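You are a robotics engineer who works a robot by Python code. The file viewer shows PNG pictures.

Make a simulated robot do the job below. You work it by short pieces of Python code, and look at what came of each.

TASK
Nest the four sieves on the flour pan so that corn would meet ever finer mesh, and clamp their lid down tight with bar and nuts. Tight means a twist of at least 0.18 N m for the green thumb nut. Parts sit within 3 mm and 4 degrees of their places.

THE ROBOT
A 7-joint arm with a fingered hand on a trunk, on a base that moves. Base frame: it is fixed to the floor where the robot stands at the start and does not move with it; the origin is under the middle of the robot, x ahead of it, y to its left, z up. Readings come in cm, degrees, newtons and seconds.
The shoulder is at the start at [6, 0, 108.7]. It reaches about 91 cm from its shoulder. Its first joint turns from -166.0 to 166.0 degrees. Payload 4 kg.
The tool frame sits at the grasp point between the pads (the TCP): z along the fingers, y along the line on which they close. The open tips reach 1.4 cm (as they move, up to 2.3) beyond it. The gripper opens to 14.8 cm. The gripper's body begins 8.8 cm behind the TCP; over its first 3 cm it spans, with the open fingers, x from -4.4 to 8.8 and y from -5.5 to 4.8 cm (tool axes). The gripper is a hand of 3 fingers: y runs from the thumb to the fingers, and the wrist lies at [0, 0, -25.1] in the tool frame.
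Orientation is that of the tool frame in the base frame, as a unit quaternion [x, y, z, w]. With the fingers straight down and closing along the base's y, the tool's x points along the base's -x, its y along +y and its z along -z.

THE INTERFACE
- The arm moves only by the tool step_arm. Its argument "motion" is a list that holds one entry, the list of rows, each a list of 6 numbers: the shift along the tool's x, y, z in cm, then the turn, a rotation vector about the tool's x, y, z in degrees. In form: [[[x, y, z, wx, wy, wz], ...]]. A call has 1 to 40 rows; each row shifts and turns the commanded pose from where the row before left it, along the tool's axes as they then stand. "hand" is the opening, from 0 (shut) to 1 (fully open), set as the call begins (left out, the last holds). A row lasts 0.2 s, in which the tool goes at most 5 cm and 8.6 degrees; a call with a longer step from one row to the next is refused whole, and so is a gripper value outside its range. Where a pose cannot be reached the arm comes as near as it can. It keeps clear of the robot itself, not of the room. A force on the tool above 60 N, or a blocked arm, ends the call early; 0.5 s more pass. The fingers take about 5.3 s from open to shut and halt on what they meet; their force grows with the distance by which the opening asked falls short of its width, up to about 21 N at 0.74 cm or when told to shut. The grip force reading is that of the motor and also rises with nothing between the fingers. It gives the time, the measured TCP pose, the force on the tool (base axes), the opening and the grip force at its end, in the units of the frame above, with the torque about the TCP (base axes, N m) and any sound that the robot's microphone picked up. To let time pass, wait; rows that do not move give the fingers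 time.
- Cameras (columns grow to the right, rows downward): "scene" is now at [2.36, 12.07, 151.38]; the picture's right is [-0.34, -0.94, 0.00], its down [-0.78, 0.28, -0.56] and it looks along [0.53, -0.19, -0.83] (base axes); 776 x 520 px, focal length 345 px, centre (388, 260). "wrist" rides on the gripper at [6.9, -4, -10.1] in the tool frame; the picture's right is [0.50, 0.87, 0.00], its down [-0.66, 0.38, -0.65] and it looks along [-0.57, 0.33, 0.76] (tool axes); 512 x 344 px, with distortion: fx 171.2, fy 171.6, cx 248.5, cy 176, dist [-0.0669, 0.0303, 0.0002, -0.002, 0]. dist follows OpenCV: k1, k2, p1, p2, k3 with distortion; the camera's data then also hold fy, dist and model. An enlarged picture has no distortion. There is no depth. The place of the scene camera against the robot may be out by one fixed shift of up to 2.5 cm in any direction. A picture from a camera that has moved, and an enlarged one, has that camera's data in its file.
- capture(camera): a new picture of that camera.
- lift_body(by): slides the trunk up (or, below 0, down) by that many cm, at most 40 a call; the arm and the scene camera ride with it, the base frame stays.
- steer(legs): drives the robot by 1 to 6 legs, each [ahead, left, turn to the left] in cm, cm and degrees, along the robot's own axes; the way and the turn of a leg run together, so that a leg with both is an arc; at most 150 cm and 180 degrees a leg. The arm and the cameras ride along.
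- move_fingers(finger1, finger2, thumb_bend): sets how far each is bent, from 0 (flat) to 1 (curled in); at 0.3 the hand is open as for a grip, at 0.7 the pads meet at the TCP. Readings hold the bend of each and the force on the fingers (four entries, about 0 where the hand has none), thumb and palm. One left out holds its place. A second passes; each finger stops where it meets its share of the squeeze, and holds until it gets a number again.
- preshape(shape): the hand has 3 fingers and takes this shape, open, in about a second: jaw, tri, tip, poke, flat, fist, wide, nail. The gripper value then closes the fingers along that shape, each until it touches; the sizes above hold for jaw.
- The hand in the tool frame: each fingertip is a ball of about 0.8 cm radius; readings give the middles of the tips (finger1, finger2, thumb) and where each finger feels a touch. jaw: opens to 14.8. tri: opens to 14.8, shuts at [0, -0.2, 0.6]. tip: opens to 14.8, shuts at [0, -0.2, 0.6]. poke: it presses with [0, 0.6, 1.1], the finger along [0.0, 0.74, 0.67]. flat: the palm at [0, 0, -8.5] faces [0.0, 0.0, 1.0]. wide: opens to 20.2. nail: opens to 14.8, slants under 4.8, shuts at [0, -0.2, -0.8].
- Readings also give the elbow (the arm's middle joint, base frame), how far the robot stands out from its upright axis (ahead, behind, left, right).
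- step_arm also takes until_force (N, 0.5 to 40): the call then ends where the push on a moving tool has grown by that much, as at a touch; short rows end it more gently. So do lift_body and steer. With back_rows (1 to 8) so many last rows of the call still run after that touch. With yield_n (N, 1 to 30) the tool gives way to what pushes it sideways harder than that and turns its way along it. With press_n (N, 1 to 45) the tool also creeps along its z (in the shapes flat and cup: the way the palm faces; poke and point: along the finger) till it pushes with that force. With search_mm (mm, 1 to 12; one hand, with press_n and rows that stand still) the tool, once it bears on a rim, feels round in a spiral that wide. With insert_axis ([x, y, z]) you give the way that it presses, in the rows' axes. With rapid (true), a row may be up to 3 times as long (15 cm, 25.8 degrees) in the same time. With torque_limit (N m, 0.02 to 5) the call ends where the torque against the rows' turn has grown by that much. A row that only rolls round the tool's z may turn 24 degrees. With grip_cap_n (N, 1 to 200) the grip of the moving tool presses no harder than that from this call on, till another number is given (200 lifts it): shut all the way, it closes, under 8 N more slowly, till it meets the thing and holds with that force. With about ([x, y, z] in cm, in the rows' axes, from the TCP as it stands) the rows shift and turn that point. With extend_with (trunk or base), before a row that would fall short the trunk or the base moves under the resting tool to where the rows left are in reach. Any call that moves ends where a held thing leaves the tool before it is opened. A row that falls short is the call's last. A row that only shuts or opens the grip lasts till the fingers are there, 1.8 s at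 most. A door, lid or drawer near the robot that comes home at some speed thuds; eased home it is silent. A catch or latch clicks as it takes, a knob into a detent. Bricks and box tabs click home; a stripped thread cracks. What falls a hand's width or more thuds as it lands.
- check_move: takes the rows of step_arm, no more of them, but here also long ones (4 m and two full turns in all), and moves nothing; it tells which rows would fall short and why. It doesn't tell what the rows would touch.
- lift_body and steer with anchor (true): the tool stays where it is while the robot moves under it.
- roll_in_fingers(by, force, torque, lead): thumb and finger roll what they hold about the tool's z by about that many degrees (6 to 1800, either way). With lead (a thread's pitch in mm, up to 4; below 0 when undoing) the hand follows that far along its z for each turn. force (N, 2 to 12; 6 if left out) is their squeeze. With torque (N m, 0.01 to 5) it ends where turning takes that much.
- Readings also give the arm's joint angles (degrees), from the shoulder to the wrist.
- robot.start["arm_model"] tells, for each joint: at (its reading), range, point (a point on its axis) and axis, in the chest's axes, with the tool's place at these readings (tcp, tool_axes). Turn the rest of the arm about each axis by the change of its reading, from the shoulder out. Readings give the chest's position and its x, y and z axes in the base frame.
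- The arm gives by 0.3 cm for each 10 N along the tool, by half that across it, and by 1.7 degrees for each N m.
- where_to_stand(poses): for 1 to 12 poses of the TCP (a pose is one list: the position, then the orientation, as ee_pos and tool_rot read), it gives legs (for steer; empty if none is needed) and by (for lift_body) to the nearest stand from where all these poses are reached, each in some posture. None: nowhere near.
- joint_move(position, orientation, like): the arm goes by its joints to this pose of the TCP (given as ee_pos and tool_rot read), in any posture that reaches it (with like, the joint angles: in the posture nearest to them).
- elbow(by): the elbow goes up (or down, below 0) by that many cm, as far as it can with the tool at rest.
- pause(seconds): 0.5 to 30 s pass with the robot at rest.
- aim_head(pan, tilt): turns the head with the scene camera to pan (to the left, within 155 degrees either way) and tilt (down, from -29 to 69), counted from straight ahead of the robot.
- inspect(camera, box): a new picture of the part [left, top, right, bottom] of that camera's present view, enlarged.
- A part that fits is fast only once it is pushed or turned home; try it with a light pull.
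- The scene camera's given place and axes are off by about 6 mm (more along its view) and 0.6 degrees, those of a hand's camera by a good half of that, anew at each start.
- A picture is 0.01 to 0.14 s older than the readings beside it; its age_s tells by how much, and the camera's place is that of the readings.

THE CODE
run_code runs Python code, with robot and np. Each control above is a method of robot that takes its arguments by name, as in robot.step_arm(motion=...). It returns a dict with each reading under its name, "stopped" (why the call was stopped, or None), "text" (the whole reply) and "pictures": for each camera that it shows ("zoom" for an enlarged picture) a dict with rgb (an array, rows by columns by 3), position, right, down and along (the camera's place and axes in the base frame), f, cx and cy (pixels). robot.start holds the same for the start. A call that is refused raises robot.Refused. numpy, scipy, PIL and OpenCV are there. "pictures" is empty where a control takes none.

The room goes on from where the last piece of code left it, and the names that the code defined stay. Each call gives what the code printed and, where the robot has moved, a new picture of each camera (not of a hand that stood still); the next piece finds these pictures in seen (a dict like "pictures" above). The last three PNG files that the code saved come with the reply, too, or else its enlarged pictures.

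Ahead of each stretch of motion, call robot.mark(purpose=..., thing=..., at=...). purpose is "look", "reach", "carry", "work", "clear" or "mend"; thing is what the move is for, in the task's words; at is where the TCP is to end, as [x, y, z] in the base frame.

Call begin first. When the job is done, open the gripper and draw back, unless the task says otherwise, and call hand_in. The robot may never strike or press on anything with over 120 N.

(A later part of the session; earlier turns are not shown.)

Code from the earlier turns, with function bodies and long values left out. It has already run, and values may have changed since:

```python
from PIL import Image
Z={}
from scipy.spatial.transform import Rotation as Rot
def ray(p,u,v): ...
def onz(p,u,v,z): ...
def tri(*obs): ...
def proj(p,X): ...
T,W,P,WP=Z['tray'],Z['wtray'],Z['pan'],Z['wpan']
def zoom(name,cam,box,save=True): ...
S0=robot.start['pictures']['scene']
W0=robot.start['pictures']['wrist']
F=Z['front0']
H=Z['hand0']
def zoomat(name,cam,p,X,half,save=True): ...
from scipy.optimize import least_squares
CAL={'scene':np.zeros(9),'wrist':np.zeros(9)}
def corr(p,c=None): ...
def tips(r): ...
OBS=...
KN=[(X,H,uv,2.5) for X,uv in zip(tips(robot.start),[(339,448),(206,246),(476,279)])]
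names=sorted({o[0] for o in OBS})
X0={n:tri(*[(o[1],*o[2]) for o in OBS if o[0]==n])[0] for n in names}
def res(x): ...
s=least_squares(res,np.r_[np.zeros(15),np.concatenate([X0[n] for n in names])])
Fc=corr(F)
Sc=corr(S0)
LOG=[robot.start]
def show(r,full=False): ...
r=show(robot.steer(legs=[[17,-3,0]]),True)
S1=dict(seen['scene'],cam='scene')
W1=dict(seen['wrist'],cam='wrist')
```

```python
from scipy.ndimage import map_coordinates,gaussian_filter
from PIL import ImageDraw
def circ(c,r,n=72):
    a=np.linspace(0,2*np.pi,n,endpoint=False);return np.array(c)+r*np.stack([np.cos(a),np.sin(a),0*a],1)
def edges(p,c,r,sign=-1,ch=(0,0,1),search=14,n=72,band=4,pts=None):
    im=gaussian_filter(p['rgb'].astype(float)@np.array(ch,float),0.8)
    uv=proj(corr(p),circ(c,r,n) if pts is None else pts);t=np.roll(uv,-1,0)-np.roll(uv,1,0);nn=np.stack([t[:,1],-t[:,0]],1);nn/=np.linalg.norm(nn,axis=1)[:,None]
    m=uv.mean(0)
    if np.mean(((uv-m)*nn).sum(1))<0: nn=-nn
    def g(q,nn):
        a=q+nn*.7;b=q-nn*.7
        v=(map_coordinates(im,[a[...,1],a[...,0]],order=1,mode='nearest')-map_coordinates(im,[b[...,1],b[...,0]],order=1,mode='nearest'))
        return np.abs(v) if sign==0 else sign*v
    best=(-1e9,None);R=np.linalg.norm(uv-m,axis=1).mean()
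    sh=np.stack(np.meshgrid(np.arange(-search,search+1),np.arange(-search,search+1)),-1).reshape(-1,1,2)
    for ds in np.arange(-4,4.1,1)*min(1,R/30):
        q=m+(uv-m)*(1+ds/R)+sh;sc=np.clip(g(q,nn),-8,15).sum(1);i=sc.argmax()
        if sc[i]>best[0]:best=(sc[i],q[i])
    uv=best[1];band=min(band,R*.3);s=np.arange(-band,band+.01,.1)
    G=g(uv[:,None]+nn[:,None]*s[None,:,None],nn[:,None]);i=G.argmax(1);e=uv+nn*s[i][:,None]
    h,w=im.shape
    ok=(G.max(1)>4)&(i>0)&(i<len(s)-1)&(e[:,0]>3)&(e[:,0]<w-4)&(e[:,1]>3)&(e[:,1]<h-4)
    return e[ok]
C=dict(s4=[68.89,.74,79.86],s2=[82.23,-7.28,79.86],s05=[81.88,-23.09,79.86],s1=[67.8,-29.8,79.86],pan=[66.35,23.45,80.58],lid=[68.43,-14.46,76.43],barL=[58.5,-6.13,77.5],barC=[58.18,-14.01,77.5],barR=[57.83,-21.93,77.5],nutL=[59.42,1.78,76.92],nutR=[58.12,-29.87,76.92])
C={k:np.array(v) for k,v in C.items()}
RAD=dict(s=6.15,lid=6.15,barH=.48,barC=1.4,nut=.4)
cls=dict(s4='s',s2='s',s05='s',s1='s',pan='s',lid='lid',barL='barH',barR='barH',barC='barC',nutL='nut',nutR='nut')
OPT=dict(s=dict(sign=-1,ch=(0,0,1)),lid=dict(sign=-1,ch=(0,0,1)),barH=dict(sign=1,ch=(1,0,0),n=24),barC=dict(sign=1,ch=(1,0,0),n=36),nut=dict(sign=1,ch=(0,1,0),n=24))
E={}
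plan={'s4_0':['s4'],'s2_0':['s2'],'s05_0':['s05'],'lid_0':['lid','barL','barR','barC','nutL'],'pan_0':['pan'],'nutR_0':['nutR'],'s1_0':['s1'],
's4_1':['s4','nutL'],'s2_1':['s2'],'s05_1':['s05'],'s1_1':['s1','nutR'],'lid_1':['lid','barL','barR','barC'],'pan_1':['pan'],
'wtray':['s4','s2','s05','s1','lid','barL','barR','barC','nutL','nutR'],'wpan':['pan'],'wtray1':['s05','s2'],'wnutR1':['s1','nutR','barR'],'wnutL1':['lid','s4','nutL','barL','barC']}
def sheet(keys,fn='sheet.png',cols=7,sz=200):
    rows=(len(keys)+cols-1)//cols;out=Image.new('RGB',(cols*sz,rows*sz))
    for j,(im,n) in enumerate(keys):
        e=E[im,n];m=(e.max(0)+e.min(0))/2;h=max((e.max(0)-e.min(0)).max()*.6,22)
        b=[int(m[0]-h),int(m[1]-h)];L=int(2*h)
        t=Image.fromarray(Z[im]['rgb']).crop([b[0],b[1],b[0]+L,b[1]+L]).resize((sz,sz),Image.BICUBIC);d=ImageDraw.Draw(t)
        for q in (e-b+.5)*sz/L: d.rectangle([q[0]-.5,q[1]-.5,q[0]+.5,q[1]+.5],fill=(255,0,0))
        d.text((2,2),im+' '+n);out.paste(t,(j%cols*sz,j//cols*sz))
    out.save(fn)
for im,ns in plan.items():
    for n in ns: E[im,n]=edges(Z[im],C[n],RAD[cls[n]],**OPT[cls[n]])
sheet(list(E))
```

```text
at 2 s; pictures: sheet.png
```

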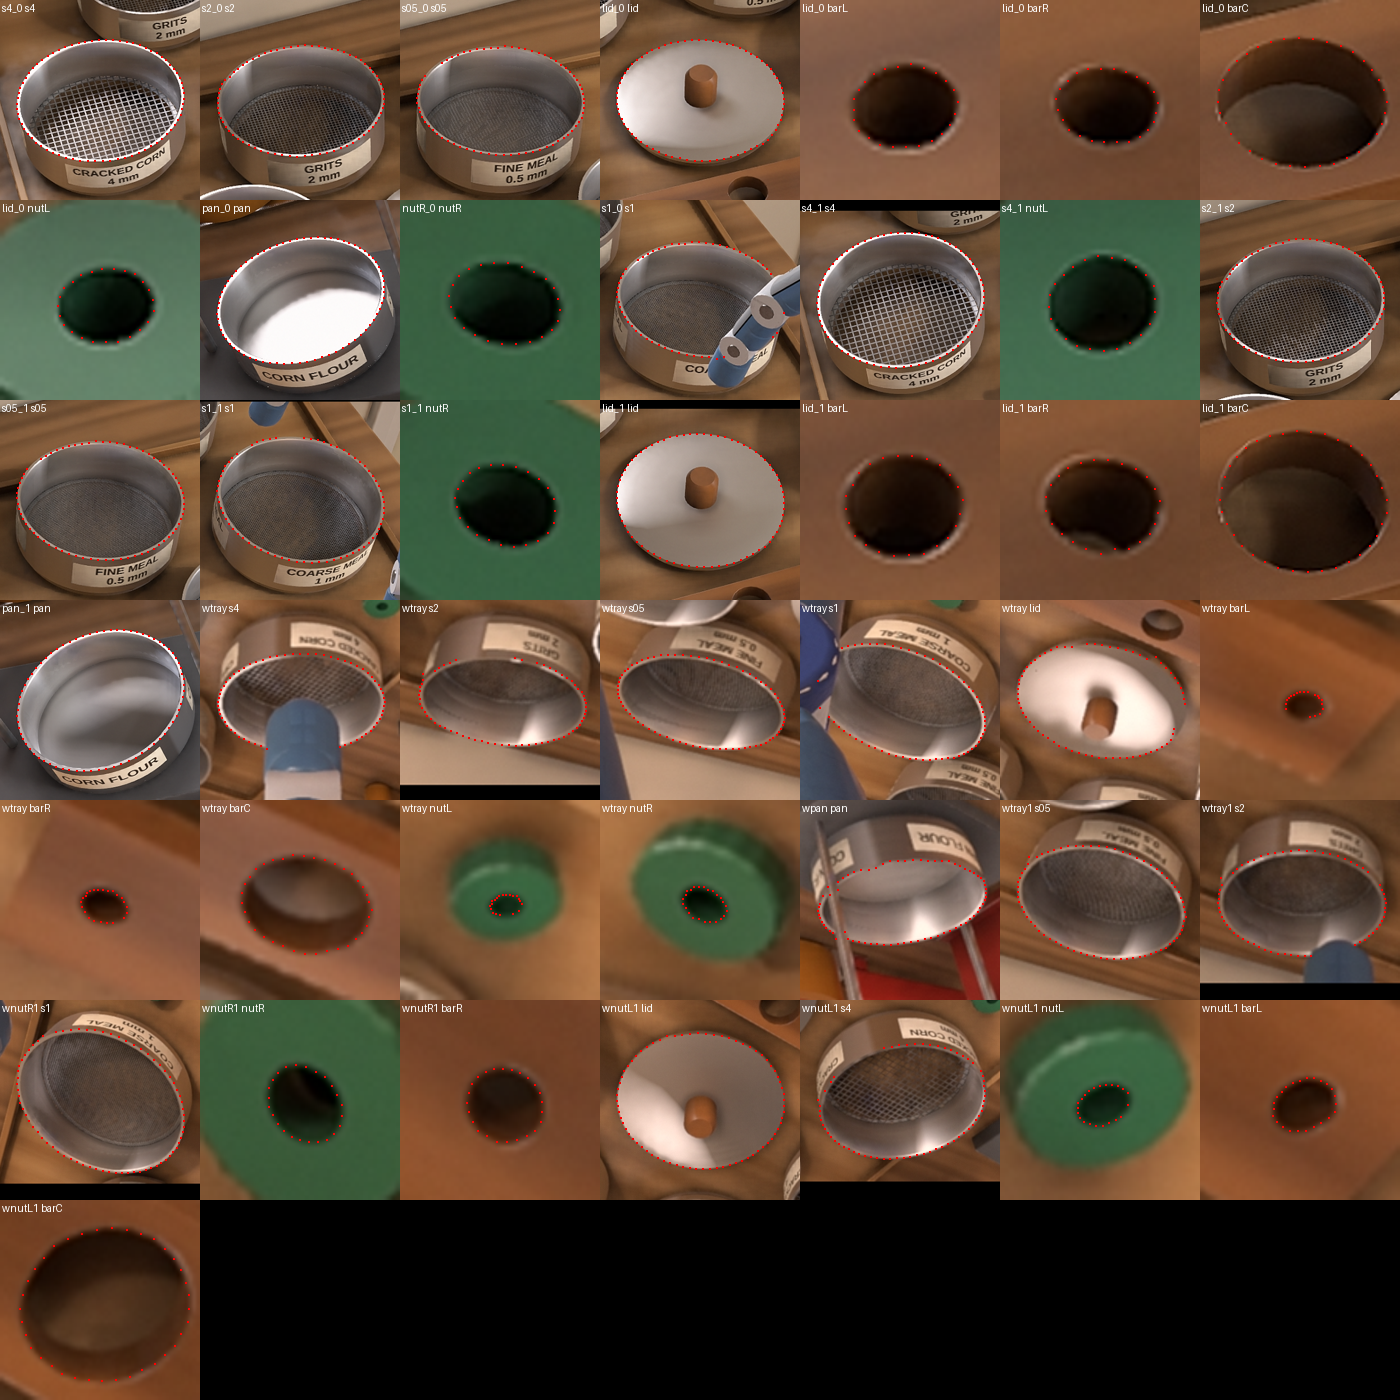

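```python
def fitc(p,e,z,r=None):
    q=corr(p);X=np.array([onz(q,*a,z) for a in e])[:,:2]
    m=(X.max(0)+X.min(0))/2
    if r is None:
        s=least_squares(lambda x:np.linalg.norm(X-x[:2],axis=1)-x[2],np.r_[m,np.linalg.norm(X-m,axis=1).mean()],loss='soft_l1',f_scale=.03)
        s=least_squares(lambda x:np.linalg.norm(X-x[:2],axis=1)-x[2],s.x,loss='cauchy',f_scale=.03);rr=s.x[2]
    else:
        s=least_squares(lambda x:np.linalg.norm(X-x[:2],axis=1)-r,m,loss='soft_l1',f_scale=.03);rr=r
    c=np.r_[s.x[:2],z];return c,rr,proj(q,c)[0],np.median(abs(s.fun))
OBS=[]
for (im,n),e in E.items():
    if (im,n) in [('wtray','lid')]:continue
    c,rr,uv,md=fitc(Z[im],e,C[n][2]);OBS.append((n,Z[im],uv,0.8 if Z[im]['cam']=='scene' else .5))
OBS+=[('rodR',Z['rodR_0'],(380.5,133.5),1),('rodL',Z['rodL_0'],(232,195),1),('rodR',Z['rods_1'],(643.5,118.5),1),('rodL',Z['rods_1'],(82,218),1),('rodR',WP,(211,287),1.5),('rodL',WP,(321,319),1.5),
('knob',Z['lid_0'],(356.5,130),1),('knob',Z['lid_1'],(336,123),1),('knob',Z['wnutL1'],(139,185),1.5)]
X0=dict(C,rodR=np.array([65.68,15.55,97.87]),rodL=np.array([67.5,31.2,97.89]),knob=np.array([68.4,-14.36,79.25]))
SAMEZ=[('nutL','nutR'),('barL','barR'),('barL','barC'),('s4','s2'),('s4','s05'),('s4','s1'),('rodR','rodL')]
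def vid(p):return (p['cam'],)+tuple(np.round(p['position'],2))
def BA(verbose=True):
    global X0,VC
    names=sorted({o[0] for o in OBS});views=sorted({vid(o[1]) for o in OBS+KN});nN=len(names)
    def unpack(x):
        c={'scene':x[:9],'wrist':np.r_[x[9:15],0,0,0]};V=x[15+3*nN:].reshape(-1,6)
        return c,dict(zip(names,x[15:15+3*nN].reshape(-1,3))),{v:c[v[0]]+np.r_[d,0,0,0] for v,d in zip(views,V)},V
    def res(x):
        c,Pn,vc,V=unpack(x);r=[]
        for n,p,uv,s in OBS: r.append((proj(corr(p,vc[vid(p)]),Pn[n])[0]-uv)/s)
        for X,p,uv,s in KN: r.append((proj(corr(p,vc[vid(p)]),X)[0]-uv)/s)
        r+=[x[:9]/[.4,.4,.6,.4,.4,.4,1.3,1.3,1.3],x[9:15]/[.2,.2,.3,.25,.25,.25],(V/[.03,.03,.03,.06,.06,.06]).ravel()]
        for a,b in SAMEZ: r.append([(Pn[a][2]-Pn[b][2])/.02])
        r.append((Pn['knob']-Pn['lid'])[:2]/.05)
        return np.concatenate(r)
    s=least_squares(res,np.r_[CAL['scene'],CAL['wrist'][:6],np.concatenate([X0[n] for n in names]),np.zeros(6*len(views))],loss='soft_l1',f_scale=2)
    c,Pn,VC,V=unpack(s.x);CAL.update(c);X0.update(Pn)
    sd=np.sqrt(np.diag(np.linalg.inv(s.jac.T@s.jac)))
    if verbose:
        print('cost',s.cost,len(s.fun)-len(s.x),'\nscene',c['scene'],'\nwrist',c['wrist'][:6],sd[9:15])
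        for n,d in zip(names,sd[15:15+3*nN].reshape(-1,3)):print(n,Pn[n],d)
        for v,d in zip(views,V):print(v[0],np.array(v[1:]),d)
        for o,f in zip(OBS+KN,s.fun[:2*len(OBS+KN)].reshape(-1,2)):
            if abs(f).max()>2.2:print('  out',o[0],np.array(vid(o[1])[1:]),f)
BA()
for (im,n),e in E.items(): print(im,n,round(fitc(Z[im],e,X0[n][2])[1],3),end='; ')
```

```text
cost 11.48369446946864 75 
scene [-0.09  0.11  0.24  0.39 -0.08 -0.31  0.04  1.06 -1.9 ] 
wrist [ 0.02  0.01  0.26  0.46  0.22 -0.06] [0.17 0.13 0.19 0.18 0.16 0.14]
barC [ 58.34 -13.94  77.11] [0.19 0.16 0.22]
barL [58.63 -5.97 77.11] [0.2  0.17 0.22]
barR [ 58.06 -21.91  77.11] [0.19 0.16 0.22]
knob [ 68.61 -14.27  78.89] [0.22 0.18 0.24]
lid [ 68.61 -14.28  76.32] [0.22 0.18 0.24]
nutL [59.4   2.   76.65] [0.21 0.18 0.23]
nutR [ 58.27 -29.87  76.64] [0.2  0.18 0.23]
pan [66.76 23.84 80.22] [0.26 0.24 0.27]
rodL [67.71 31.73 97.58] [0.26 0.24 0.25]
rodR [65.95 15.88 97.57] [0.23 0.19 0.25]
s05 [ 82.15 -22.86  79.59] [0.27 0.2  0.24]
s1 [ 68.07 -29.82  79.59] [0.22 0.19 0.24]
s2 [82.62 -6.99 79.59] [0.28 0.2  0.24]
s4 [69.17  0.97 79.59] [0.23 0.19 0.24]
scene [  2.36  12.07 151.38] [ 0.   -0.    0.    0.02  0.01  0.01]
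scene [ 19.05   9.11 151.38] [-0.    0.   -0.   -0.02 -0.01 -0.01]
wrist [ 27.81 -23.15 112.54] [ 0.02 -0.    0.02  0.04  0.07 -0.03]
wrist [ 44.41 -26.05 112.43] [-0.01  0.   -0.02 -0.02 -0.06  0.02]
s4_0 s4 6.232; s2_0 s2 6.213; s05_0 s05 6.211; lid_0 lid 6.221; lid_0 barL 0.483; lid_0 barR 0.476; lid_0 barC 1.388; lid_0 nutL 0.431; pan_0 pan 6.227; nutR_0 nutR 0.431; s1_0 s1 6.212; s4_1 s4 6.235; s4_1 nutL 0.436; s2_1 s2 6.224; s05_1 s05 6.22; s1_1 s1 6.224; s1_1 nutR 0.432; lid_1 lid 6.228; lid_1 barL 0.481; lid_1 barR 0.477; lid_1 barC 1.383; pan_1 pan 6.228; wtray s4 6.336; wtray s2 6.307; wtray s05 6.295; wtray s1 6.256; wtray lid 6.282; wtray barL 0.424; wtray barR 0.442; wtray barC 1.381; wtray nutL 0.381; wtray nutR 0.396; wpan pan 6.241; wtray1 s05 6.261; wtray1 s2 6.295; wnutR1 s1 6.22; wnutR1 nutR 0.418; wnutR1 barR 0.461; wnutL1 lid 6.239; wnutL1 s4 6.211; wnutL1 nutL 0.408; wnutL1 barL 0.458; wnutL1 barC 1.366;
at 2 s; pictures: none, as the robot has not moved
```

```python
def overlay(p,items,fn,scale=1.5,crop=None):
    im=Image.fromarray(p['rgb']);o=np.zeros(2)
    if crop: im=im.crop(crop);o=np.array(crop[:2])
    im=im.resize((int(im.width*scale),int(im.height*scale)),Image.BICUBIC);d=ImageDraw.Draw(im)
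    for pts,col in items:
        for q in (proj(corr(p),pts)-o+.5)*scale: d.rectangle([q[0]-.6,q[1]-.6,q[0]+.6,q[1]+.6],fill=col)
    im.save(fn)
def oncyl(p,u,v,c,r,far=False):
    o,d=ray(corr(p),u,v);a=d[:2]@d[:2];b=2*d[:2]@(o-c)[:2];cc=(o-c)[:2]@(o-c)[:2]-r*r
    t=(-b+(1 if far else -1)*np.sqrt(max(0,b*b-4*a*cc)))/2/a;return o+d*t
c=X0['s4']
overlay(Z['s4_0'],[(circ(c,6.2),'red'),(circ(c,6.0),'blue'),(circ(c-[0,0,3.6],6.2),'lime'),(circ(c-[0,0,4.4],5.85),'cyan')],'a.png',3,(210,90,570,430))
c=X0['s1']
overlay(Z['wnutR1'],[(circ(c,6.2),'red'),(circ(c,6.0),'blue'),(circ(c-[0,0,3.6],6.2),'lime'),(circ(c-[0,0,4.4],5.85),'cyan'),(circ(X0['nutR'],1.4,24),'red'),(circ(X0['nutR']-[0,0,1.2],1.4,24),'cyan')],'b.png',3,(20,20,320,346))
L=Z['lid_1'];Lc=corr(L)
print('bar',[onz(Lc,*a,77.11) for a in [(170,379),(636,252),(679,331),(199,469)]])
b=onz(Lc,199,469,77.11);print('bar bottom',oncyl(L,203,481,b,0))
b=onz(corr(Z['nutR_0']),308,298,77.11);print(b,oncyl(Z['nutR_0'],305,321,b,0))
print('tray corner top',tri((corr(Z['nutR_0']),661,260),(corr(Z['s1_1']),694,442)))
print('rod base',oncyl(Z['pan_1'],613,231,X0['rodR'],.4),oncyl(Z['pan_1'],177,319,X0['rodL'],.4),'thread end',oncyl(Z['rods_1'],671,179,X0['rodR'],.4))
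overlay(Z['lid_0'],[(circ(X0['lid'],6.2),'red'),(circ(X0['lid']-[0,0,.3],6.2),'blue'),(circ(X0['lid']-[0,0,1.0],5.85),'cyan'),(circ(X0['lid'],1.2,24),'lime'),(circ(X0['knob'],1.0,24),'lime'),(circ(X0['nutL'],1.4,24),'red'),(circ(X0['nutL']-[0,0,1.2],1.4,24),'cyan')],'c.png',2.5,(20,50,520,470))
```

```text
bar [array([60.66, -4.42, 77.11]), array([ 59.96, -23.63,  77.11]), array([ 56.08, -23.53,  77.11]), array([56.65, -4.12, 77.11])]
bar bottom [56.59 -4.27 76.2 ]
[ 56.   -23.46  77.11] [ 55.96 -23.52  75.92]
tray corner top (array([ 54.49, -36.8 ,  75.68]), [0.03, 0.03])
rod base [65.55 15.89 76.12] [67.32 31.67 76.07] thread end [65.57 15.75 95.09]
at 2 s; pictures: a.png, b.png, c.png
```

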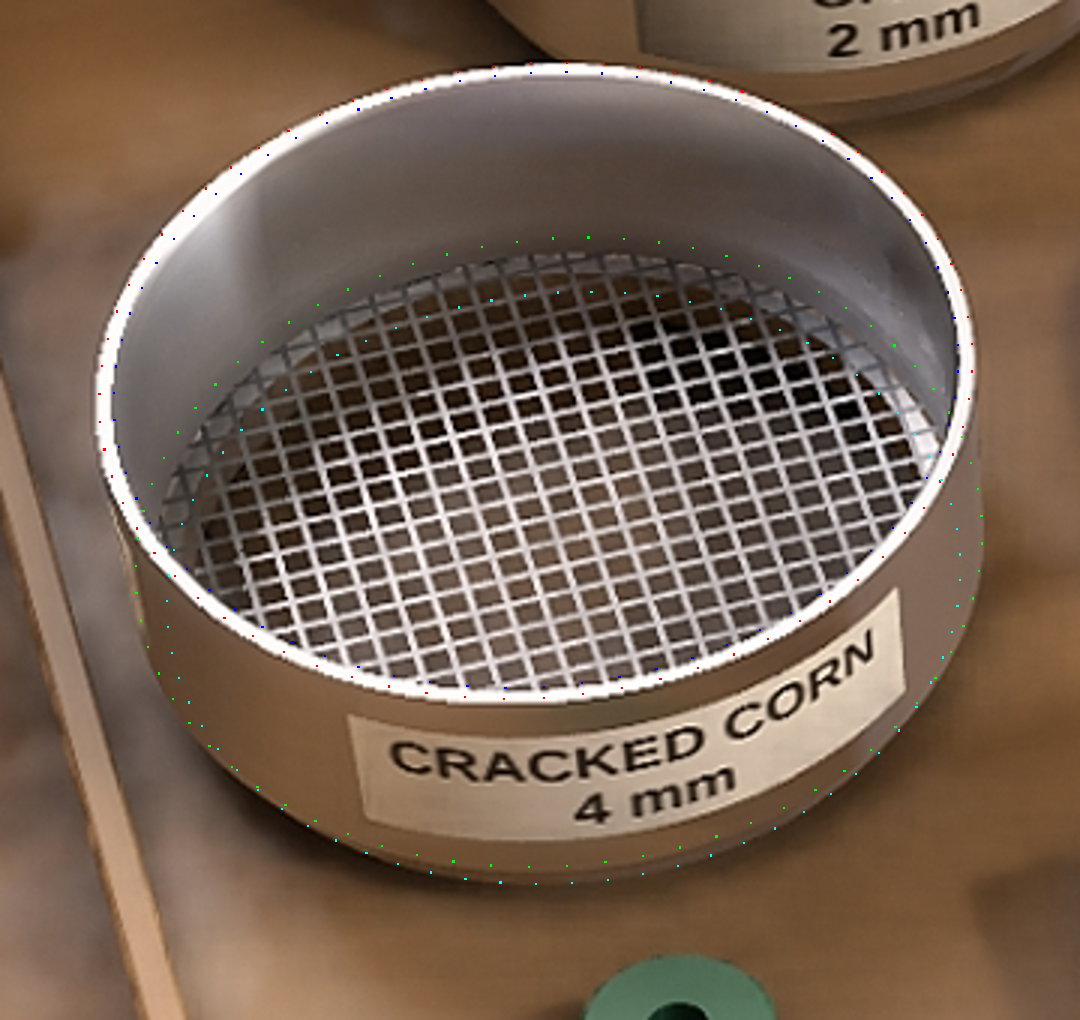

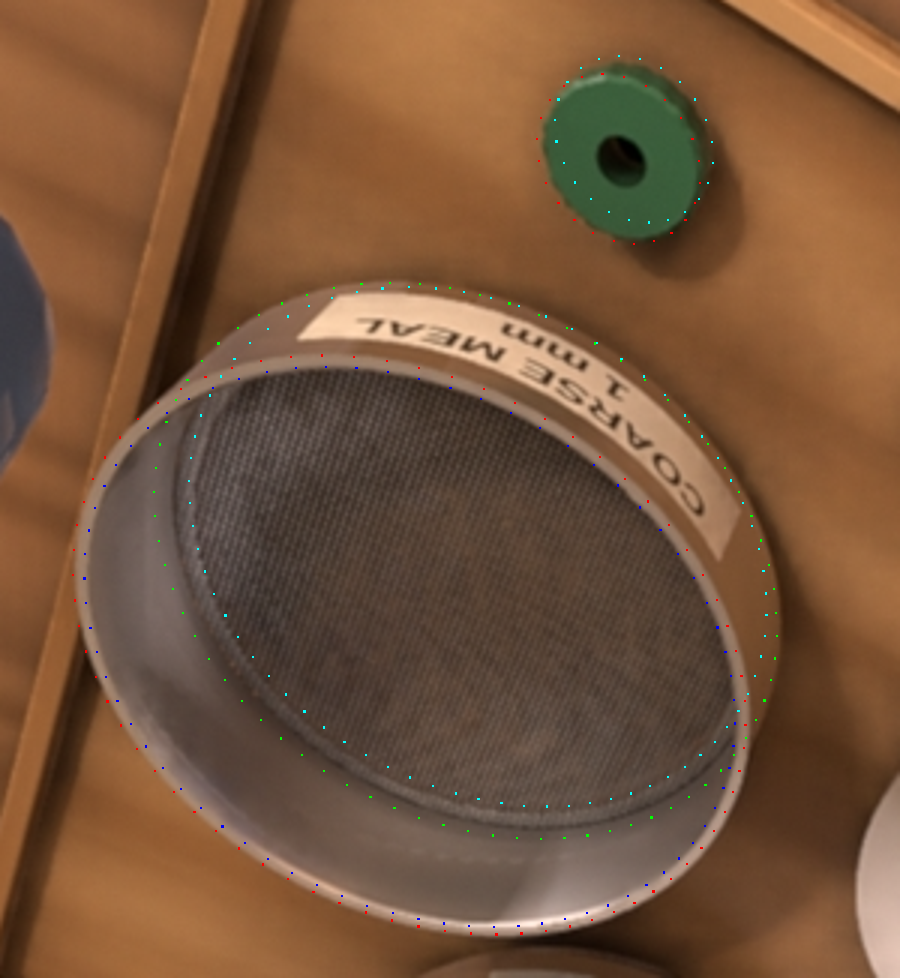

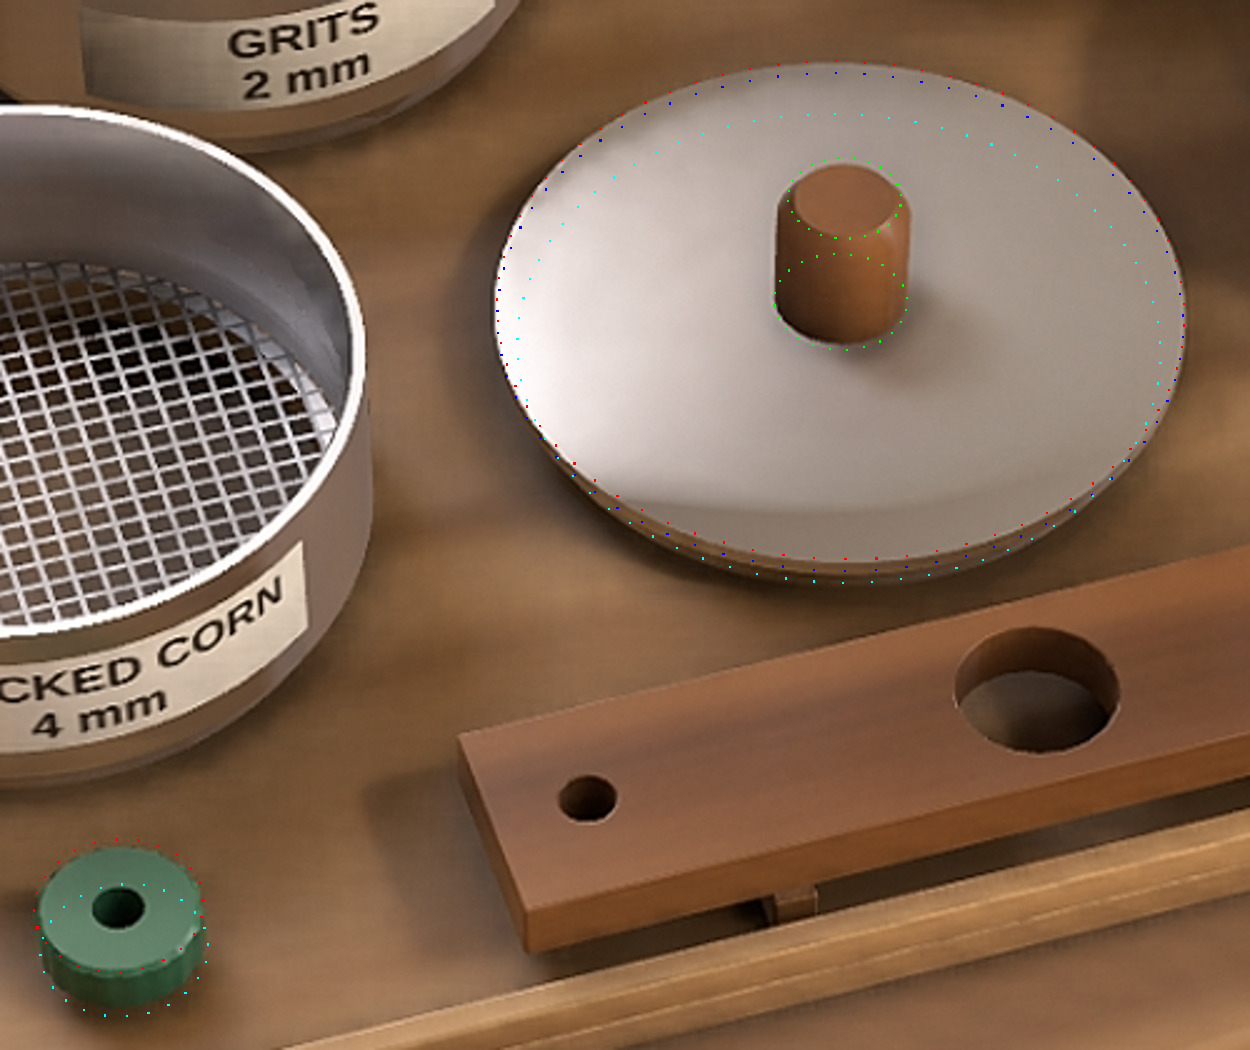

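```python
def Rof(r):return Rot.from_quat(r['tool_rot']).as_matrix()
def tooldir(r,p,u,v):
    o,d=ray(corr(p),u,v);R=Rof(r);return R.T@(o-np.array(r['ee_pos'])),R.T@d
def fplane(r,p,u,v,ang,off):
    o,d=tooldir(r,p,u,v);a=np.radians(ang);e=np.array([np.cos(a),np.sin(a),0]);n=np.array([np.sin(a),-np.cos(a),0])
    if n@o<0:n=-n
    X=o+d*(off-n@o)/(n@d);return np.array([X@e,X[2]])
for uv,off in [((378,119),.9),((395,167),1.05),((368,104),0),((375,300),0)]:print(fplane(r,W1,*uv,30,off))
for uv,off in [((117,118),.9),((102,166),1.05),((127,104),0)]:print(fplane(r,W1,*uv,270,off))
zoom('f1','wrist',[320,85,450,200]);zoom('f2','scene',[445,160,505,210]);
# yaw psi: tool frame = Rz(psi)*start orientation. finger azimuths in base: f1 150+psi, f2 30+psi, thumb 270+psi
for n in ['s05','s1','s2','s4']:
    out=[]
    for psi in range(-90,31,10):
        m=1e9
        for a in (150,30,270):
            t=X0[n][:2]+8.2*np.array([np.cos(np.radians(a+psi)),np.sin(np.radians(a+psi))])
            order=['s05','s1','s2','s4']
            for o in order[order.index(n)+1:]: m=min(m,np.linalg.norm(t-X0[o][:2])-6.2-1)
        out.append((psi,round(min(m,9),1)))
    print(n,[(a,float(b)) for a,b in out])
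d=X0['rodL']-X0['rodR'];print(np.degrees(np.arctan2(d[1],d[0]))-90)
print('sill',tri((corr(S0),370,84),(corr(S1),379,120)))
```

```text
[ 7.86 -1.89]
[ 6.68 -5.12]
[8.92 1.23]
[ 4.2 -8.5]
[ 7.78 -1.81]
[ 6.56 -5.02]
[8.77 1.21]
s05 [(-90, 1.9), (-80, 1.0), (-70, 0.4), (-60, 0.3), (-50, 0.8), (-40, 1.6), (-30, 2.7), (-20, 4.0), (-10, 5.4), (0, 5.9), (10, 4.5), (20, 3.1), (30, 1.9)]
s1 [(-90, 9.0), (-80, 9.0), (-70, 9.0), (-60, 9.0), (-50, 9.0), (-40, 9.0), (-30, 9.0), (-20, 9.0), (-10, 9.0), (0, 9.0), (10, 9.0), (20, 9.0), (30, 9.0)]
s2 [(-90, 2.3), (-80, 3.6), (-70, 5.0), (-60, 6.3), (-50, 4.8), (-40, 3.4), (-30, 2.2), (-20, 1.1), (-10, 0.5), (0, 0.2), (10, 0.5), (20, 1.3), (30, 2.3)]
s4 [(-90, 9.0), (-80, 9.0), (-70, 9.0), (-60, 9.0), (-50, 9.0), (-40, 9.0), (-30, 9.0), (-20, 9.0), (-10, 9.0), (0, 9.0), (10, 9.0), (20, 9.0), (30, 9.0)]
-6.351410300930681
sill (array([ 92.14, -13.75,  99.07]), [0.07, 0.07])
at 2 s; pictures: f1.png, f2.png
```

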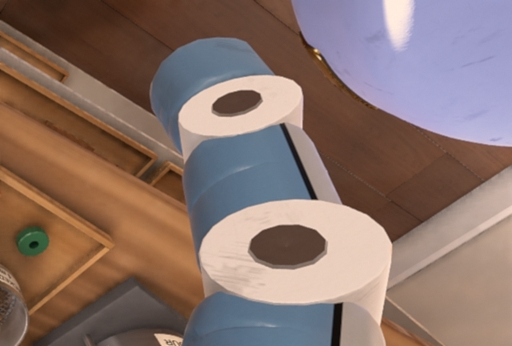

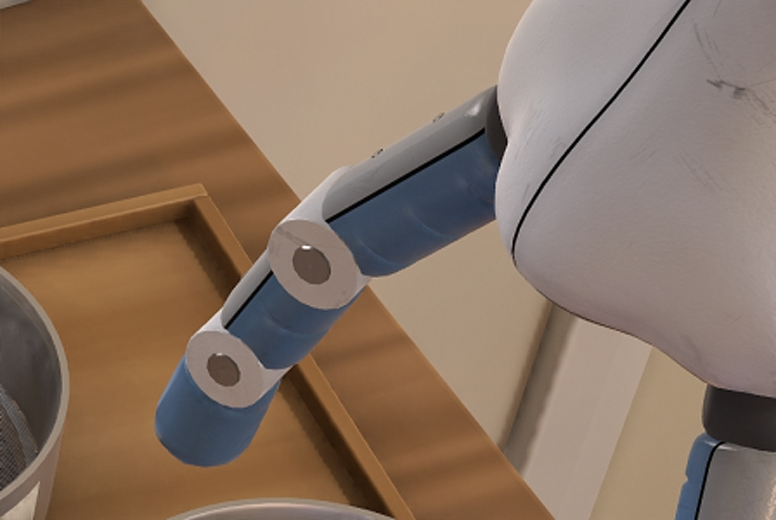

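```python
from scipy.spatial.transform import Slerp
RD=np.diag([-1.,1,-1])
def Rpsi(psi):return Rot.from_euler('z',psi,degrees=True).as_matrix()@RD
def cur():
    r=LOG[-1];return np.array(r['ee_pos'],float),Rof(r)
def ypr(R):return Rot.from_matrix(R@RD.T).as_euler('zyx',degrees=True)
def rows_from(poses,start=None):
    p,R=start or cur();out=[]
    for q,Q in poses:
        out.append([float(a) for a in np.r_[R.T@(q-p),Rot.from_matrix(R.T@Q).as_rotvec(degrees=True)]]);p,R=q,Q
    return out
def path(wps,R1=None,v=4.0,w=7.5,blend=4,start=None,ramp=2,rotend=1.0,rotstart=0.0):
    p0,R0=start or cur();R1=R0 if R1 is None else (Rpsi(R1) if np.isscalar(R1) else R1)
    P=[p0]+[np.array(a,float) for a in wps];D=[P[0]]
    for i in range(1,len(P)-1):
        a,b=P[i-1]-P[i],P[i+1]-P[i];la,lb=np.linalg.norm(a),np.linalg.norm(b)
        A=P[i]+a/la*min(blend,la*.5);B=P[i]+b/lb*min(blend,lb*.5)
        D+=[(1-t)**2*A+2*t*(1-t)*P[i]+t*t*B for t in np.linspace(0,1,12)]
    D=np.array(D+[P[-1]]);s=np.r_[0,np.cumsum(np.linalg.norm(np.diff(D,axis=0),axis=1)+1e-9)]
    ang=np.degrees(Rot.from_matrix(R0.T@R1).magnitude());need=max(s[-1]/v,ang/w/(rotend-rotstart));n=1
    while True:
        wt=np.minimum(1,np.minimum(np.arange(1,n+1),np.arange(n,0,-1))/(ramp+1))
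        if wt.sum()>=need:break
        n+=1
    f=np.cumsum(wt)/wt.sum();sl=Slerp([0,1],Rot.from_matrix([R0,R1]))
    return [(np.array([np.interp(a*s[-1],s,D[:,k]) for k in range(3)]),sl(np.clip((a-rotstart)/(rotend-rotstart),0,1)).as_matrix()) for a in f]
def go(wps,R1=None,v=4.0,blend=4,full=False,start=None,ramp=2,rotend=1.0,rotstart=0.0,still=0,check=True,**kw):
    rows=rows_from(path(wps,R1,v=v,blend=blend,start=start,ramp=ramp,rotend=rotend,rotstart=rotstart),start)+[[0.]*6]*still
    return show(robot.step_arm(motion=[rows],**kw),full)
PSI=-36.35
c=X0['s05']
print(robot.check_move(motion=[rows_from(path([[c[0]-1,c[1],90],[c[0],c[1],79]],PSI))])['text'])
print(robot.check_move(motion=[rows_from([(np.array(a,float),Rpsi(PSI)) for a in [[82.15,-22.9,79],[80,-20,88],[66.7,23.8,103],[66.7,23.8,83],[82.6,-7,79]]])])['text'])
```

```text
every row is in reach
fingertips at the last pose, as now bent (base frame): [[78.9, -15.3, 78.4], [90.3, -23.7, 78.4], [77.3, -29.4, 78.4]]
every row is in reach
fingertips at the last pose, as now bent (base frame): [[79.3, 0.5, 78.4], [90.7, -7.9, 78.4], [77.7, -13.6, 78.4]]
at 2 s; pictures: scene, wrist
```

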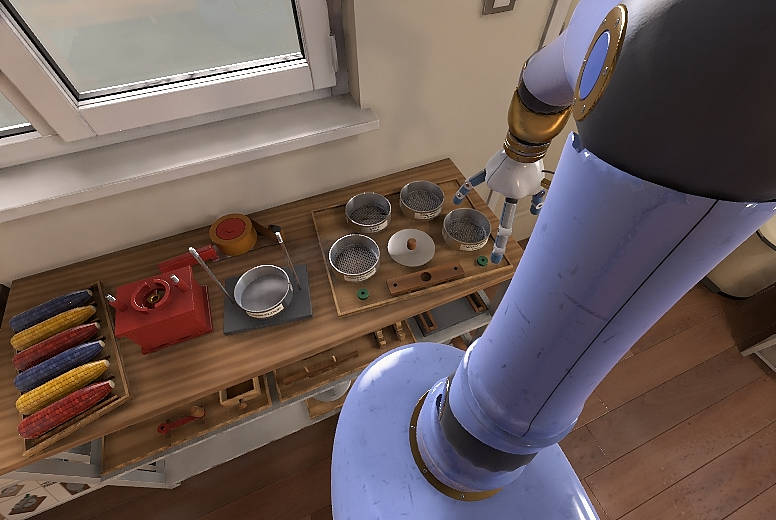

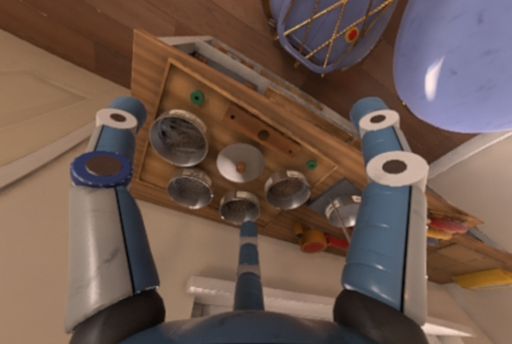

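```python
c=X0['s05']
robot.mark(purpose='reach',thing='fine meal sieve (0.5 mm)',at=[c[0],c[1],79.2])
r=go([[c[0]-1,c[1],88],[c[0],c[1],83.5]],PSI,full=True)
```

```text
time: 4.8
ee_pos: [81.96, -22.93, 83.61]
tool_rot: [0.313, 0.95, -0.001, 0.001]
ft_force: [-0.4, 0.2, 0.4]
torque: [0.03, -0.02, 0.01]
finger_gap: 14.8
grasp_force: 0.1
shape: jaw
bend: [0.3, 0.3, 0.3]
finger forces: [0.0, 0.1, 0.0, 0.0, 0.0, 0.1]
fingertips: [[7.12, 4.08, 0.62], [-7.11, 4.09, 0.62], [-0.04, -8.24, 0.67]]
joint angles: [17.9, 64.6, -0.9, 51.8, 0.8, 63.5, -72.5]
elbow: [52.85, -12.77, 119.75]
joints allow a turn about the tool's z of: [260.0, -110.0]
trunk travel left (down, up): [-52.2, 6.8]
robot x, y, heading: [16.71, -2.9, -0.2]
stands out: [74.5, 31.7, 31.6, 29.2]
chest position: [16.72, -2.95, 108.66]
chest axes: [[1.0, -0.0033, -0.0002], [0.0033, 1.0, 0.0], [0.0002, 0.0, 1.0]]
head pan, tilt: [-19.9, 55.6]
at 5 s; pictures: scene, wrist
```

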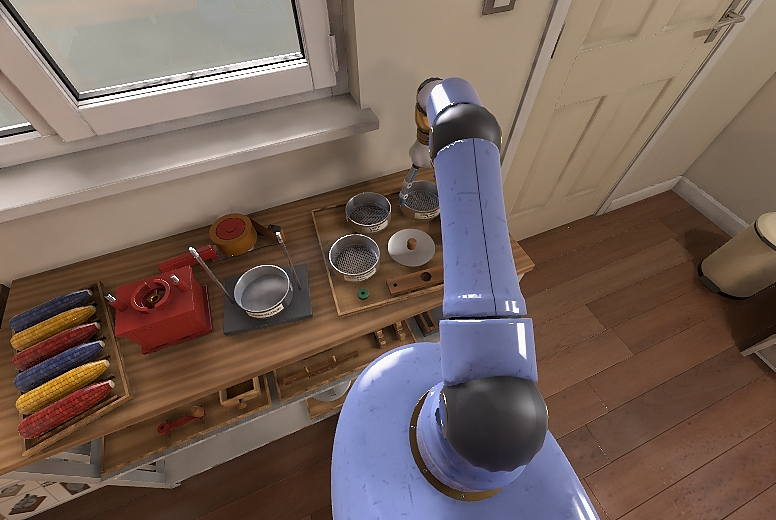

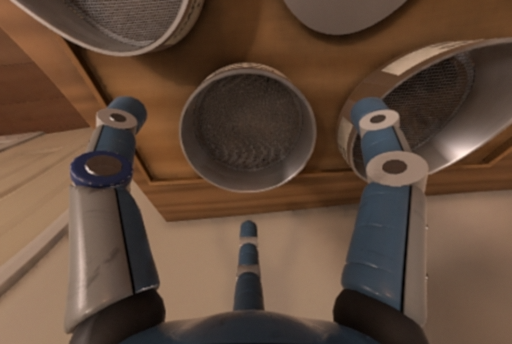

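```python
def grab(tag):
    for cam in ('scene','wrist'):
        if cam in seen: Z[cam[0].upper()+tag]=dict(seen[cam],cam=cam)
def addobs(im,n,c=None,r=None,k=None,sig=.7,add=True,**kw):
    k=k or cls[n];c=X0[n] if c is None else np.array(c);o=dict(OPT[k]);o.update(kw)
    E[im,n]=edges(Z[im],c,r or RAD[k],**o);cc,rr,uv,md=fitc(Z[im],E[im,n],c[2])
    print(im,n,cc,'r',round(rr,3),'md',round(md,3),'n',len(E[im,n]),'diff',cc-c)
    if add: OBS.append((n,Z[im],uv,sig));X0.setdefault(n,cc)
    return cc,rr
RAD.update(s=6.2,lid=6.2,nut=.43)
grab('2')
zoom('w2a','wrist',[150,55,346,200]);
zoom('s2a','scene',[360,150,460,230]);
addobs('w2a','s05');addobs('W2','s05',add=False)
sheet([('w2a','s05'),('W2','s05')],cols=2,sz=400)
BA()
for k in [('w2a','s05'),('s05_1','s05'),('pan_1','pan'),('wnutR1','s1')]:print(fitc(Z[k[0]],E[k],X0[k[1]][2]))
```

```text
w2a s05 [ 82.33 -22.85  79.59] r 6.198 md 0.008 n 71 diff [0.18 0.02 0.  ]
W2 s05 [ 82.28 -22.9   79.59] r 6.195 md 0.022 n 69 diff [ 0.13 -0.03  0.  ]
cost 11.840469337954062 77 
scene [-0.09  0.11  0.23  0.46 -0.11 -0.3  -0.02  1.05 -1.91] 
wrist [-0.05 -0.03  0.3   0.39  0.18 -0.08] [0.14 0.12 0.18 0.16 0.12 0.12]
barC [ 58.47 -13.98  77.03] [0.12 0.14 0.19]
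barL [58.76 -5.99 77.03] [0.13 0.15 0.19]
barR [ 58.19 -21.96  77.03] [0.11 0.14 0.19]
knob [ 68.76 -14.31  78.82] [0.14 0.15 0.22]
lid [ 68.76 -14.32  76.24] [0.14 0.15 0.22]
nutL [59.53  1.99 76.56] [0.14 0.17 0.2 ]
nutR [ 58.4  -29.94  76.56] [0.12 0.15 0.2 ]
pan [66.9  23.87 80.15] [0.2  0.22 0.26]
rodL [67.83 31.77 97.55] [0.22 0.22 0.24]
rodR [66.06 15.89 97.54] [0.19 0.18 0.24]
s05 [ 82.34 -22.93  79.53] [0.15 0.15 0.22]
s1 [ 68.21 -29.88  79.53] [0.14 0.15 0.22]
s2 [82.8  -7.02 79.53] [0.17 0.17 0.22]
s4 [69.31  0.95 79.53] [0.15 0.17 0.22]
scene [  2.36  12.07 151.38] [ 0.   -0.    0.    0.02  0.01  0.  ]
scene [ 19.05   9.11 151.38] [-0.    0.   -0.   -0.01 -0.01 -0.01]
wrist [ 27.81 -23.15 112.54] [ 0.02 -0.    0.02  0.05  0.08 -0.02]
wrist [ 44.41 -26.05 112.43] [-0.02  0.01 -0.02 -0.04 -0.06  0.02]
wrist [ 74.13 -21.91  93.54] [-0. -0. -0.  0. -0. -0.]
(array([ 82.35, -22.93,  79.53]), np.float64(6.208823257117521), array([253.87, 219.96]), np.float64(0.0069009024942809916))
(array([ 82.34, -22.94,  79.53]), np.float64(6.234286875554255), array([389.22, 231.35]), np.float64(0.006658495959844579))
(array([66.91, 23.85, 80.15]), np.float64(6.242398379808048), array([362.11, 210.68]), np.float64(0.004133610675615795))
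(array([ 68.15, -29.81,  79.53]), np.float64(6.231625463103219), array([160.41, 245.15]), np.float64(0.009776719355568453))
at 5 s; pictures: w2a.png, s2a.png, sheet.png
```

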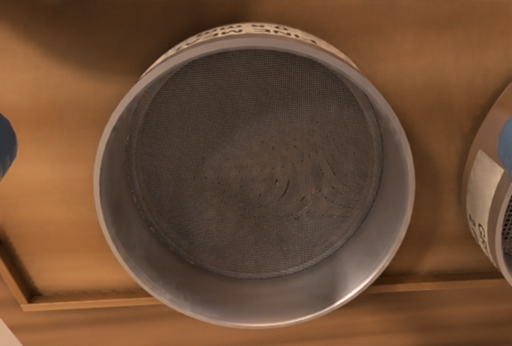

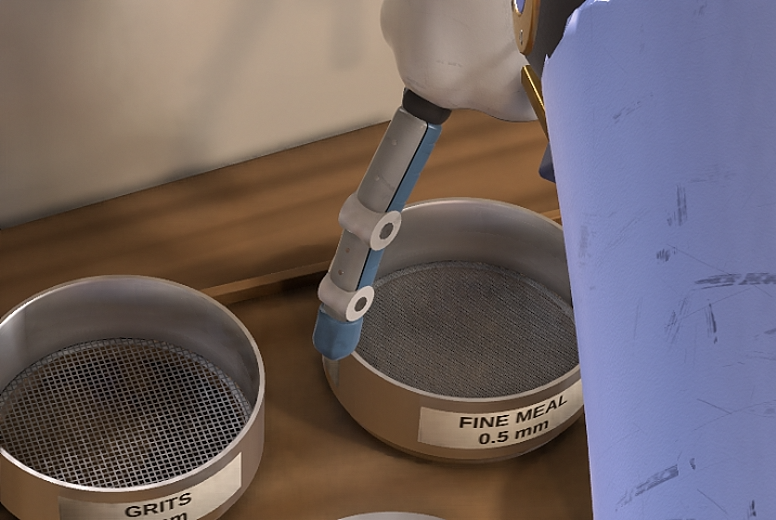

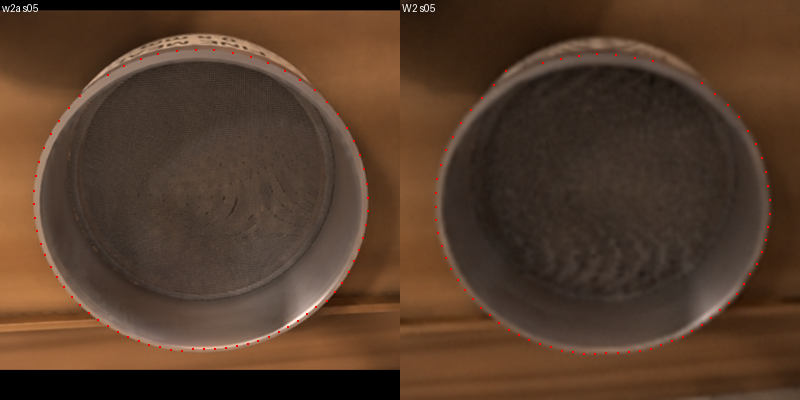

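```python
_corr0=corr
def corr(p,c=None):
    q=_corr0(p,c);q['cx']=p['cx']-.5;q['cy']=p['cy']-.5;return q
BA(False)
c=X0['s05'];print(c)
r=go([[c[0],c[1],79.1]],PSI,v=2)
r=show(robot.step_arm(motion=[[[0.]*6]],hand=0.0,grip_cap_n=15),True)
```

```text
[ 82.32 -22.92  79.54]
t 6.2 pos [82.52, -22.91, 78.95] rot [0.313, 0.95, 0.002, 0.0] F [0.4, -0.7, 0.6] T [0.02, -0.02, 0.02] gap 14.8 gf 0.0 ff [0.0, 0.1, 0.1, 0.0, 0.1, 0.1] stop None
time: 8.1
ee_pos: [82.51, -22.91, 79.0]
tool_rot: [0.311, 0.951, 0.002, 0.0]
ft_force: [-0.3, 0.7, -0.2]
mean force: [0.11, 0.1, 0.21]
torque: [0.01, 0.02, 0.02]
finger_gap: 12.08
grasp_force: 14.8
shape: jaw
bend: [0.38, 0.38, 0.37]
finger forces: [12.6, 12.5, 0.0, 0.0, 13.1, 0.1]
fingertips: [[5.79, 3.34, 0.69], [-5.74, 3.35, 0.69], [0.11, -6.9, 0.76]]
touch: [[5.31, 3.1, 0.57], [-5.36, 2.96, 0.66], [-0.01, -6.43, 0.41]]
joint angles: [18.2, 70.5, -0.5, 48.3, 0.9, 61.2, -72.7]
elbow: [54.05, -13.39, 116.62]
joints allow a turn about the tool's z of: [260.0, -110.0]
trunk travel left (down, up): [-52.2, 6.8]
robot x, y, heading: [16.71, -2.9, -0.2]
stands out: [74.1, 31.7, 31.6, 29.2]
chest position: [16.72, -2.95, 108.66]
chest axes: [[1.0, -0.0033, -0.0001], [0.0033, 1.0, 0.0], [0.0001, 0.0, 1.0]]
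head pan, tilt: [-19.9, 55.6]
at 8 s; pictures: scene, wrist
```

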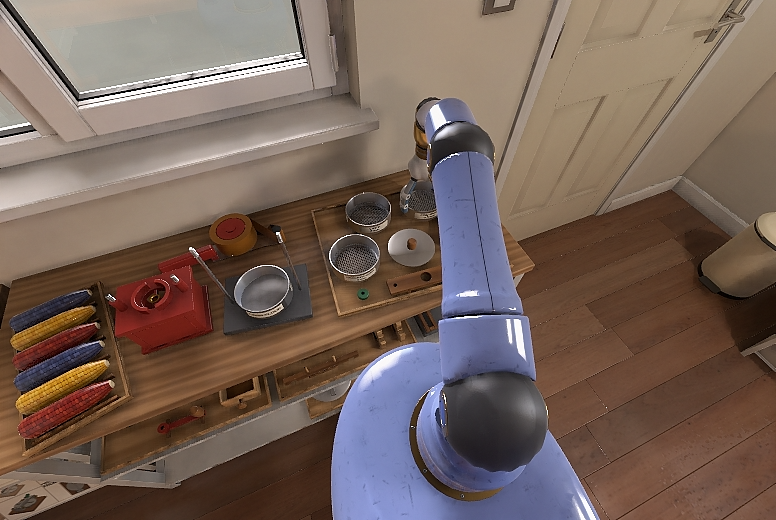

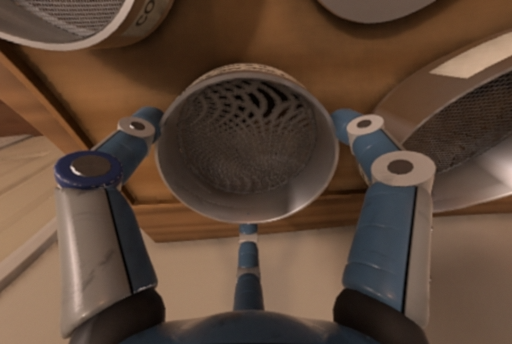

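```python
def read():
    r=robot.capture(camera='wrist');return r
r=read();print(r['text']);print(r['pictures']['wrist']['position'])
CAMT=np.array([6.9,-4,-10.1])
for rr,p in [(robot.start,W0),(LOG[1],W1)]:
    R=Rof(rr);print(R.T@(p['position']-np.array(rr['ee_pos'])),(R.T@np.stack([p['right'],p['down'],p['along']],1)).round(4).tolist())
def fit3(p,e,c0,r,level=False):
    q=corr(p);D=np.array([ray(q,*a)[1] for a in e]);o=q['position']
    def f(x):
        n=np.array([0,0,1.]) if level else np.array([x[3],x[4],1.]);X=o+D*(((x[:3]-o)@n)/(D@n))[:,None]
        return np.r_[np.linalg.norm(X-x[:3],axis=1)-r,x[3:]*1e-3]
    s=least_squares(f,np.r_[c0,0,0],loss='soft_l1',f_scale=.02);s=least_squares(f,s.x,loss='cauchy',f_scale=.015)
    return s.x[:3],np.degrees(s.x[3:]),round(float(np.median(abs(s.fun))),4)
p=zoom('w3a','wrist',[120,60,376,232]);print(p['position'])
addobs('w3a','s05',add=False)
print(fit3(p,E['w3a','s05'],X0['s05'],6.2),fit3(p,E['w3a','s05'],X0['s05'],6.2,True))
print(fit3(Z['w2a'],E['w2a','s05'],X0['s05'],6.2))
```

```text
taken
[ 74.65 -22.11  89.03]
[  6.89  -4.02 -10.04] [[0.5012, -0.6536, -0.567], [0.8653, 0.379, 0.328], [0.0005, -0.6551, 0.7556]]
[ 6.87 -3.99 -9.95] [[0.5014, -0.6549, -0.5656], [0.8652, 0.3779, 0.3295], [-0.0019, -0.6546, 0.756]]
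[ 74.65 -22.11  89.03]
w3a s05 [ 82.43 -23.05  79.54] r 6.226 md 0.007 n 68 diff [ 0.11 -0.12  0.  ]
(array([ 82.41, -23.03,  79.53]), array([0.23, 0.68]), 0.0144) (array([ 82.4 , -23.04,  79.58]), array([0., 0.]), 0.0066)
(array([ 82.34, -22.93,  79.51]), array([0.84, 0.4 ]), 0.0115)
at 8 s; pictures: w3a.png
```

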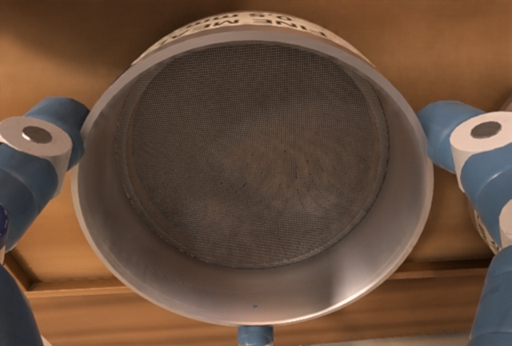

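```python
CAMT=np.array([6.89,-3.99,-10.05])
a30=np.radians(30);tl=np.arcsin(.655)
MT=np.array([[.5,.866,0],[-.866*np.cos(tl),.5*np.cos(tl),-np.sin(tl)],[-.866*np.sin(tl),.5*np.sin(tl),np.cos(tl)]]).T
def tcp_of(p):
    M=np.stack([p['right'],p['down'],p['along']],1);R=Rot.from_matrix(M@MT.T).as_matrix()
    return np.array(p['position'])-R@CAMT,R
CMD=[np.array([82.52,-22.89,78.99]),Rpsi(PSI)]
def step(rows,full=False,**kw):
    r=show(robot.step_arm(motion=[rows],**kw),full)
    if r['stopped'] or 'press_n' in kw or 'yield_n' in kw: CMD[:]=cur()
    else:
        p,R=CMD
        for w in rows: p=p+R@np.array(w[:3]);R=R@Rot.from_rotvec(w[3:],degrees=True).as_matrix()
        CMD[:]=p,R
    return r
def go(wps,R1=None,v=4.0,blend=4,full=False,ramp=2,rotend=1.0,rotstart=0.0,still=0,**kw):
    st=tuple(CMD)
    return step(rows_from(path(wps,R1,v=v,blend=blend,start=st,ramp=ramp,rotend=rotend,rotstart=rotstart),st)+[[0.]*6]*still,full,**kw)
t,R=tcp_of(Z['w3a']);print(t,ypr(R))
OFF=np.array([-.105,-.12,0.56])
c=X0['pan']-OFF
robot.mark(purpose='carry',thing='fine meal sieve (0.5 mm)',at=[c[0],c[1],83.3])
r=go([[82,-22.6,89],[68,4,104],[c[0],c[1],105],[c[0],c[1],85.3]],PSI,blend=3.5,still=2,full=True)
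```

```text
[ 82.57 -22.94  78.98] [-36.4   -0.03   0.29]
time: 13.2
ee_pos: [66.66, 24.18, 85.46]
tool_rot: [0.31, 0.951, 0.002, -0.001]
ft_force: [0.1, -0.3, -1.8]
mean force: [0.2, 0.4, -1.96]
torque: [0.01, -0.01, 0.04]
finger_gap: 12.0
grasp_force: 15.0
shape: jaw
bend: [0.38, 0.38, 0.38]
finger forces: [12.9, 12.7, 0.0, 0.1, 13.4, 0.0]
fingertips: [[5.79, 3.34, 0.69], [-5.74, 3.35, 0.69], [-0.06, -6.96, 0.56]]
touch: [[5.3, 3.1, 0.6], [-5.29, 2.98, 0.73], [0.02, -6.29, 0.42]]
joint angles: [-27.3, 43.8, 6.2, 90.5, -5.7, 45.9, -18.5]
elbow: [45.52, 9.22, 130.43]
joints allow a turn about the tool's z of: [230.0, -190.0]
trunk travel left (down, up): [-52.2, 6.8]
robot x, y, heading: [16.71, -2.9, -0.2]
stands out: [58.2, 31.7, 35.0, 29.2]
chest position: [16.72, -2.94, 108.69]
chest axes: [[1.0, -0.0033, -0.0001], [0.0033, 1.0, -0.0001], [0.0001, 0.0001, 1.0]]
head pan, tilt: [-19.9, 55.6]
at 13 s; pictures: scene, wrist
```

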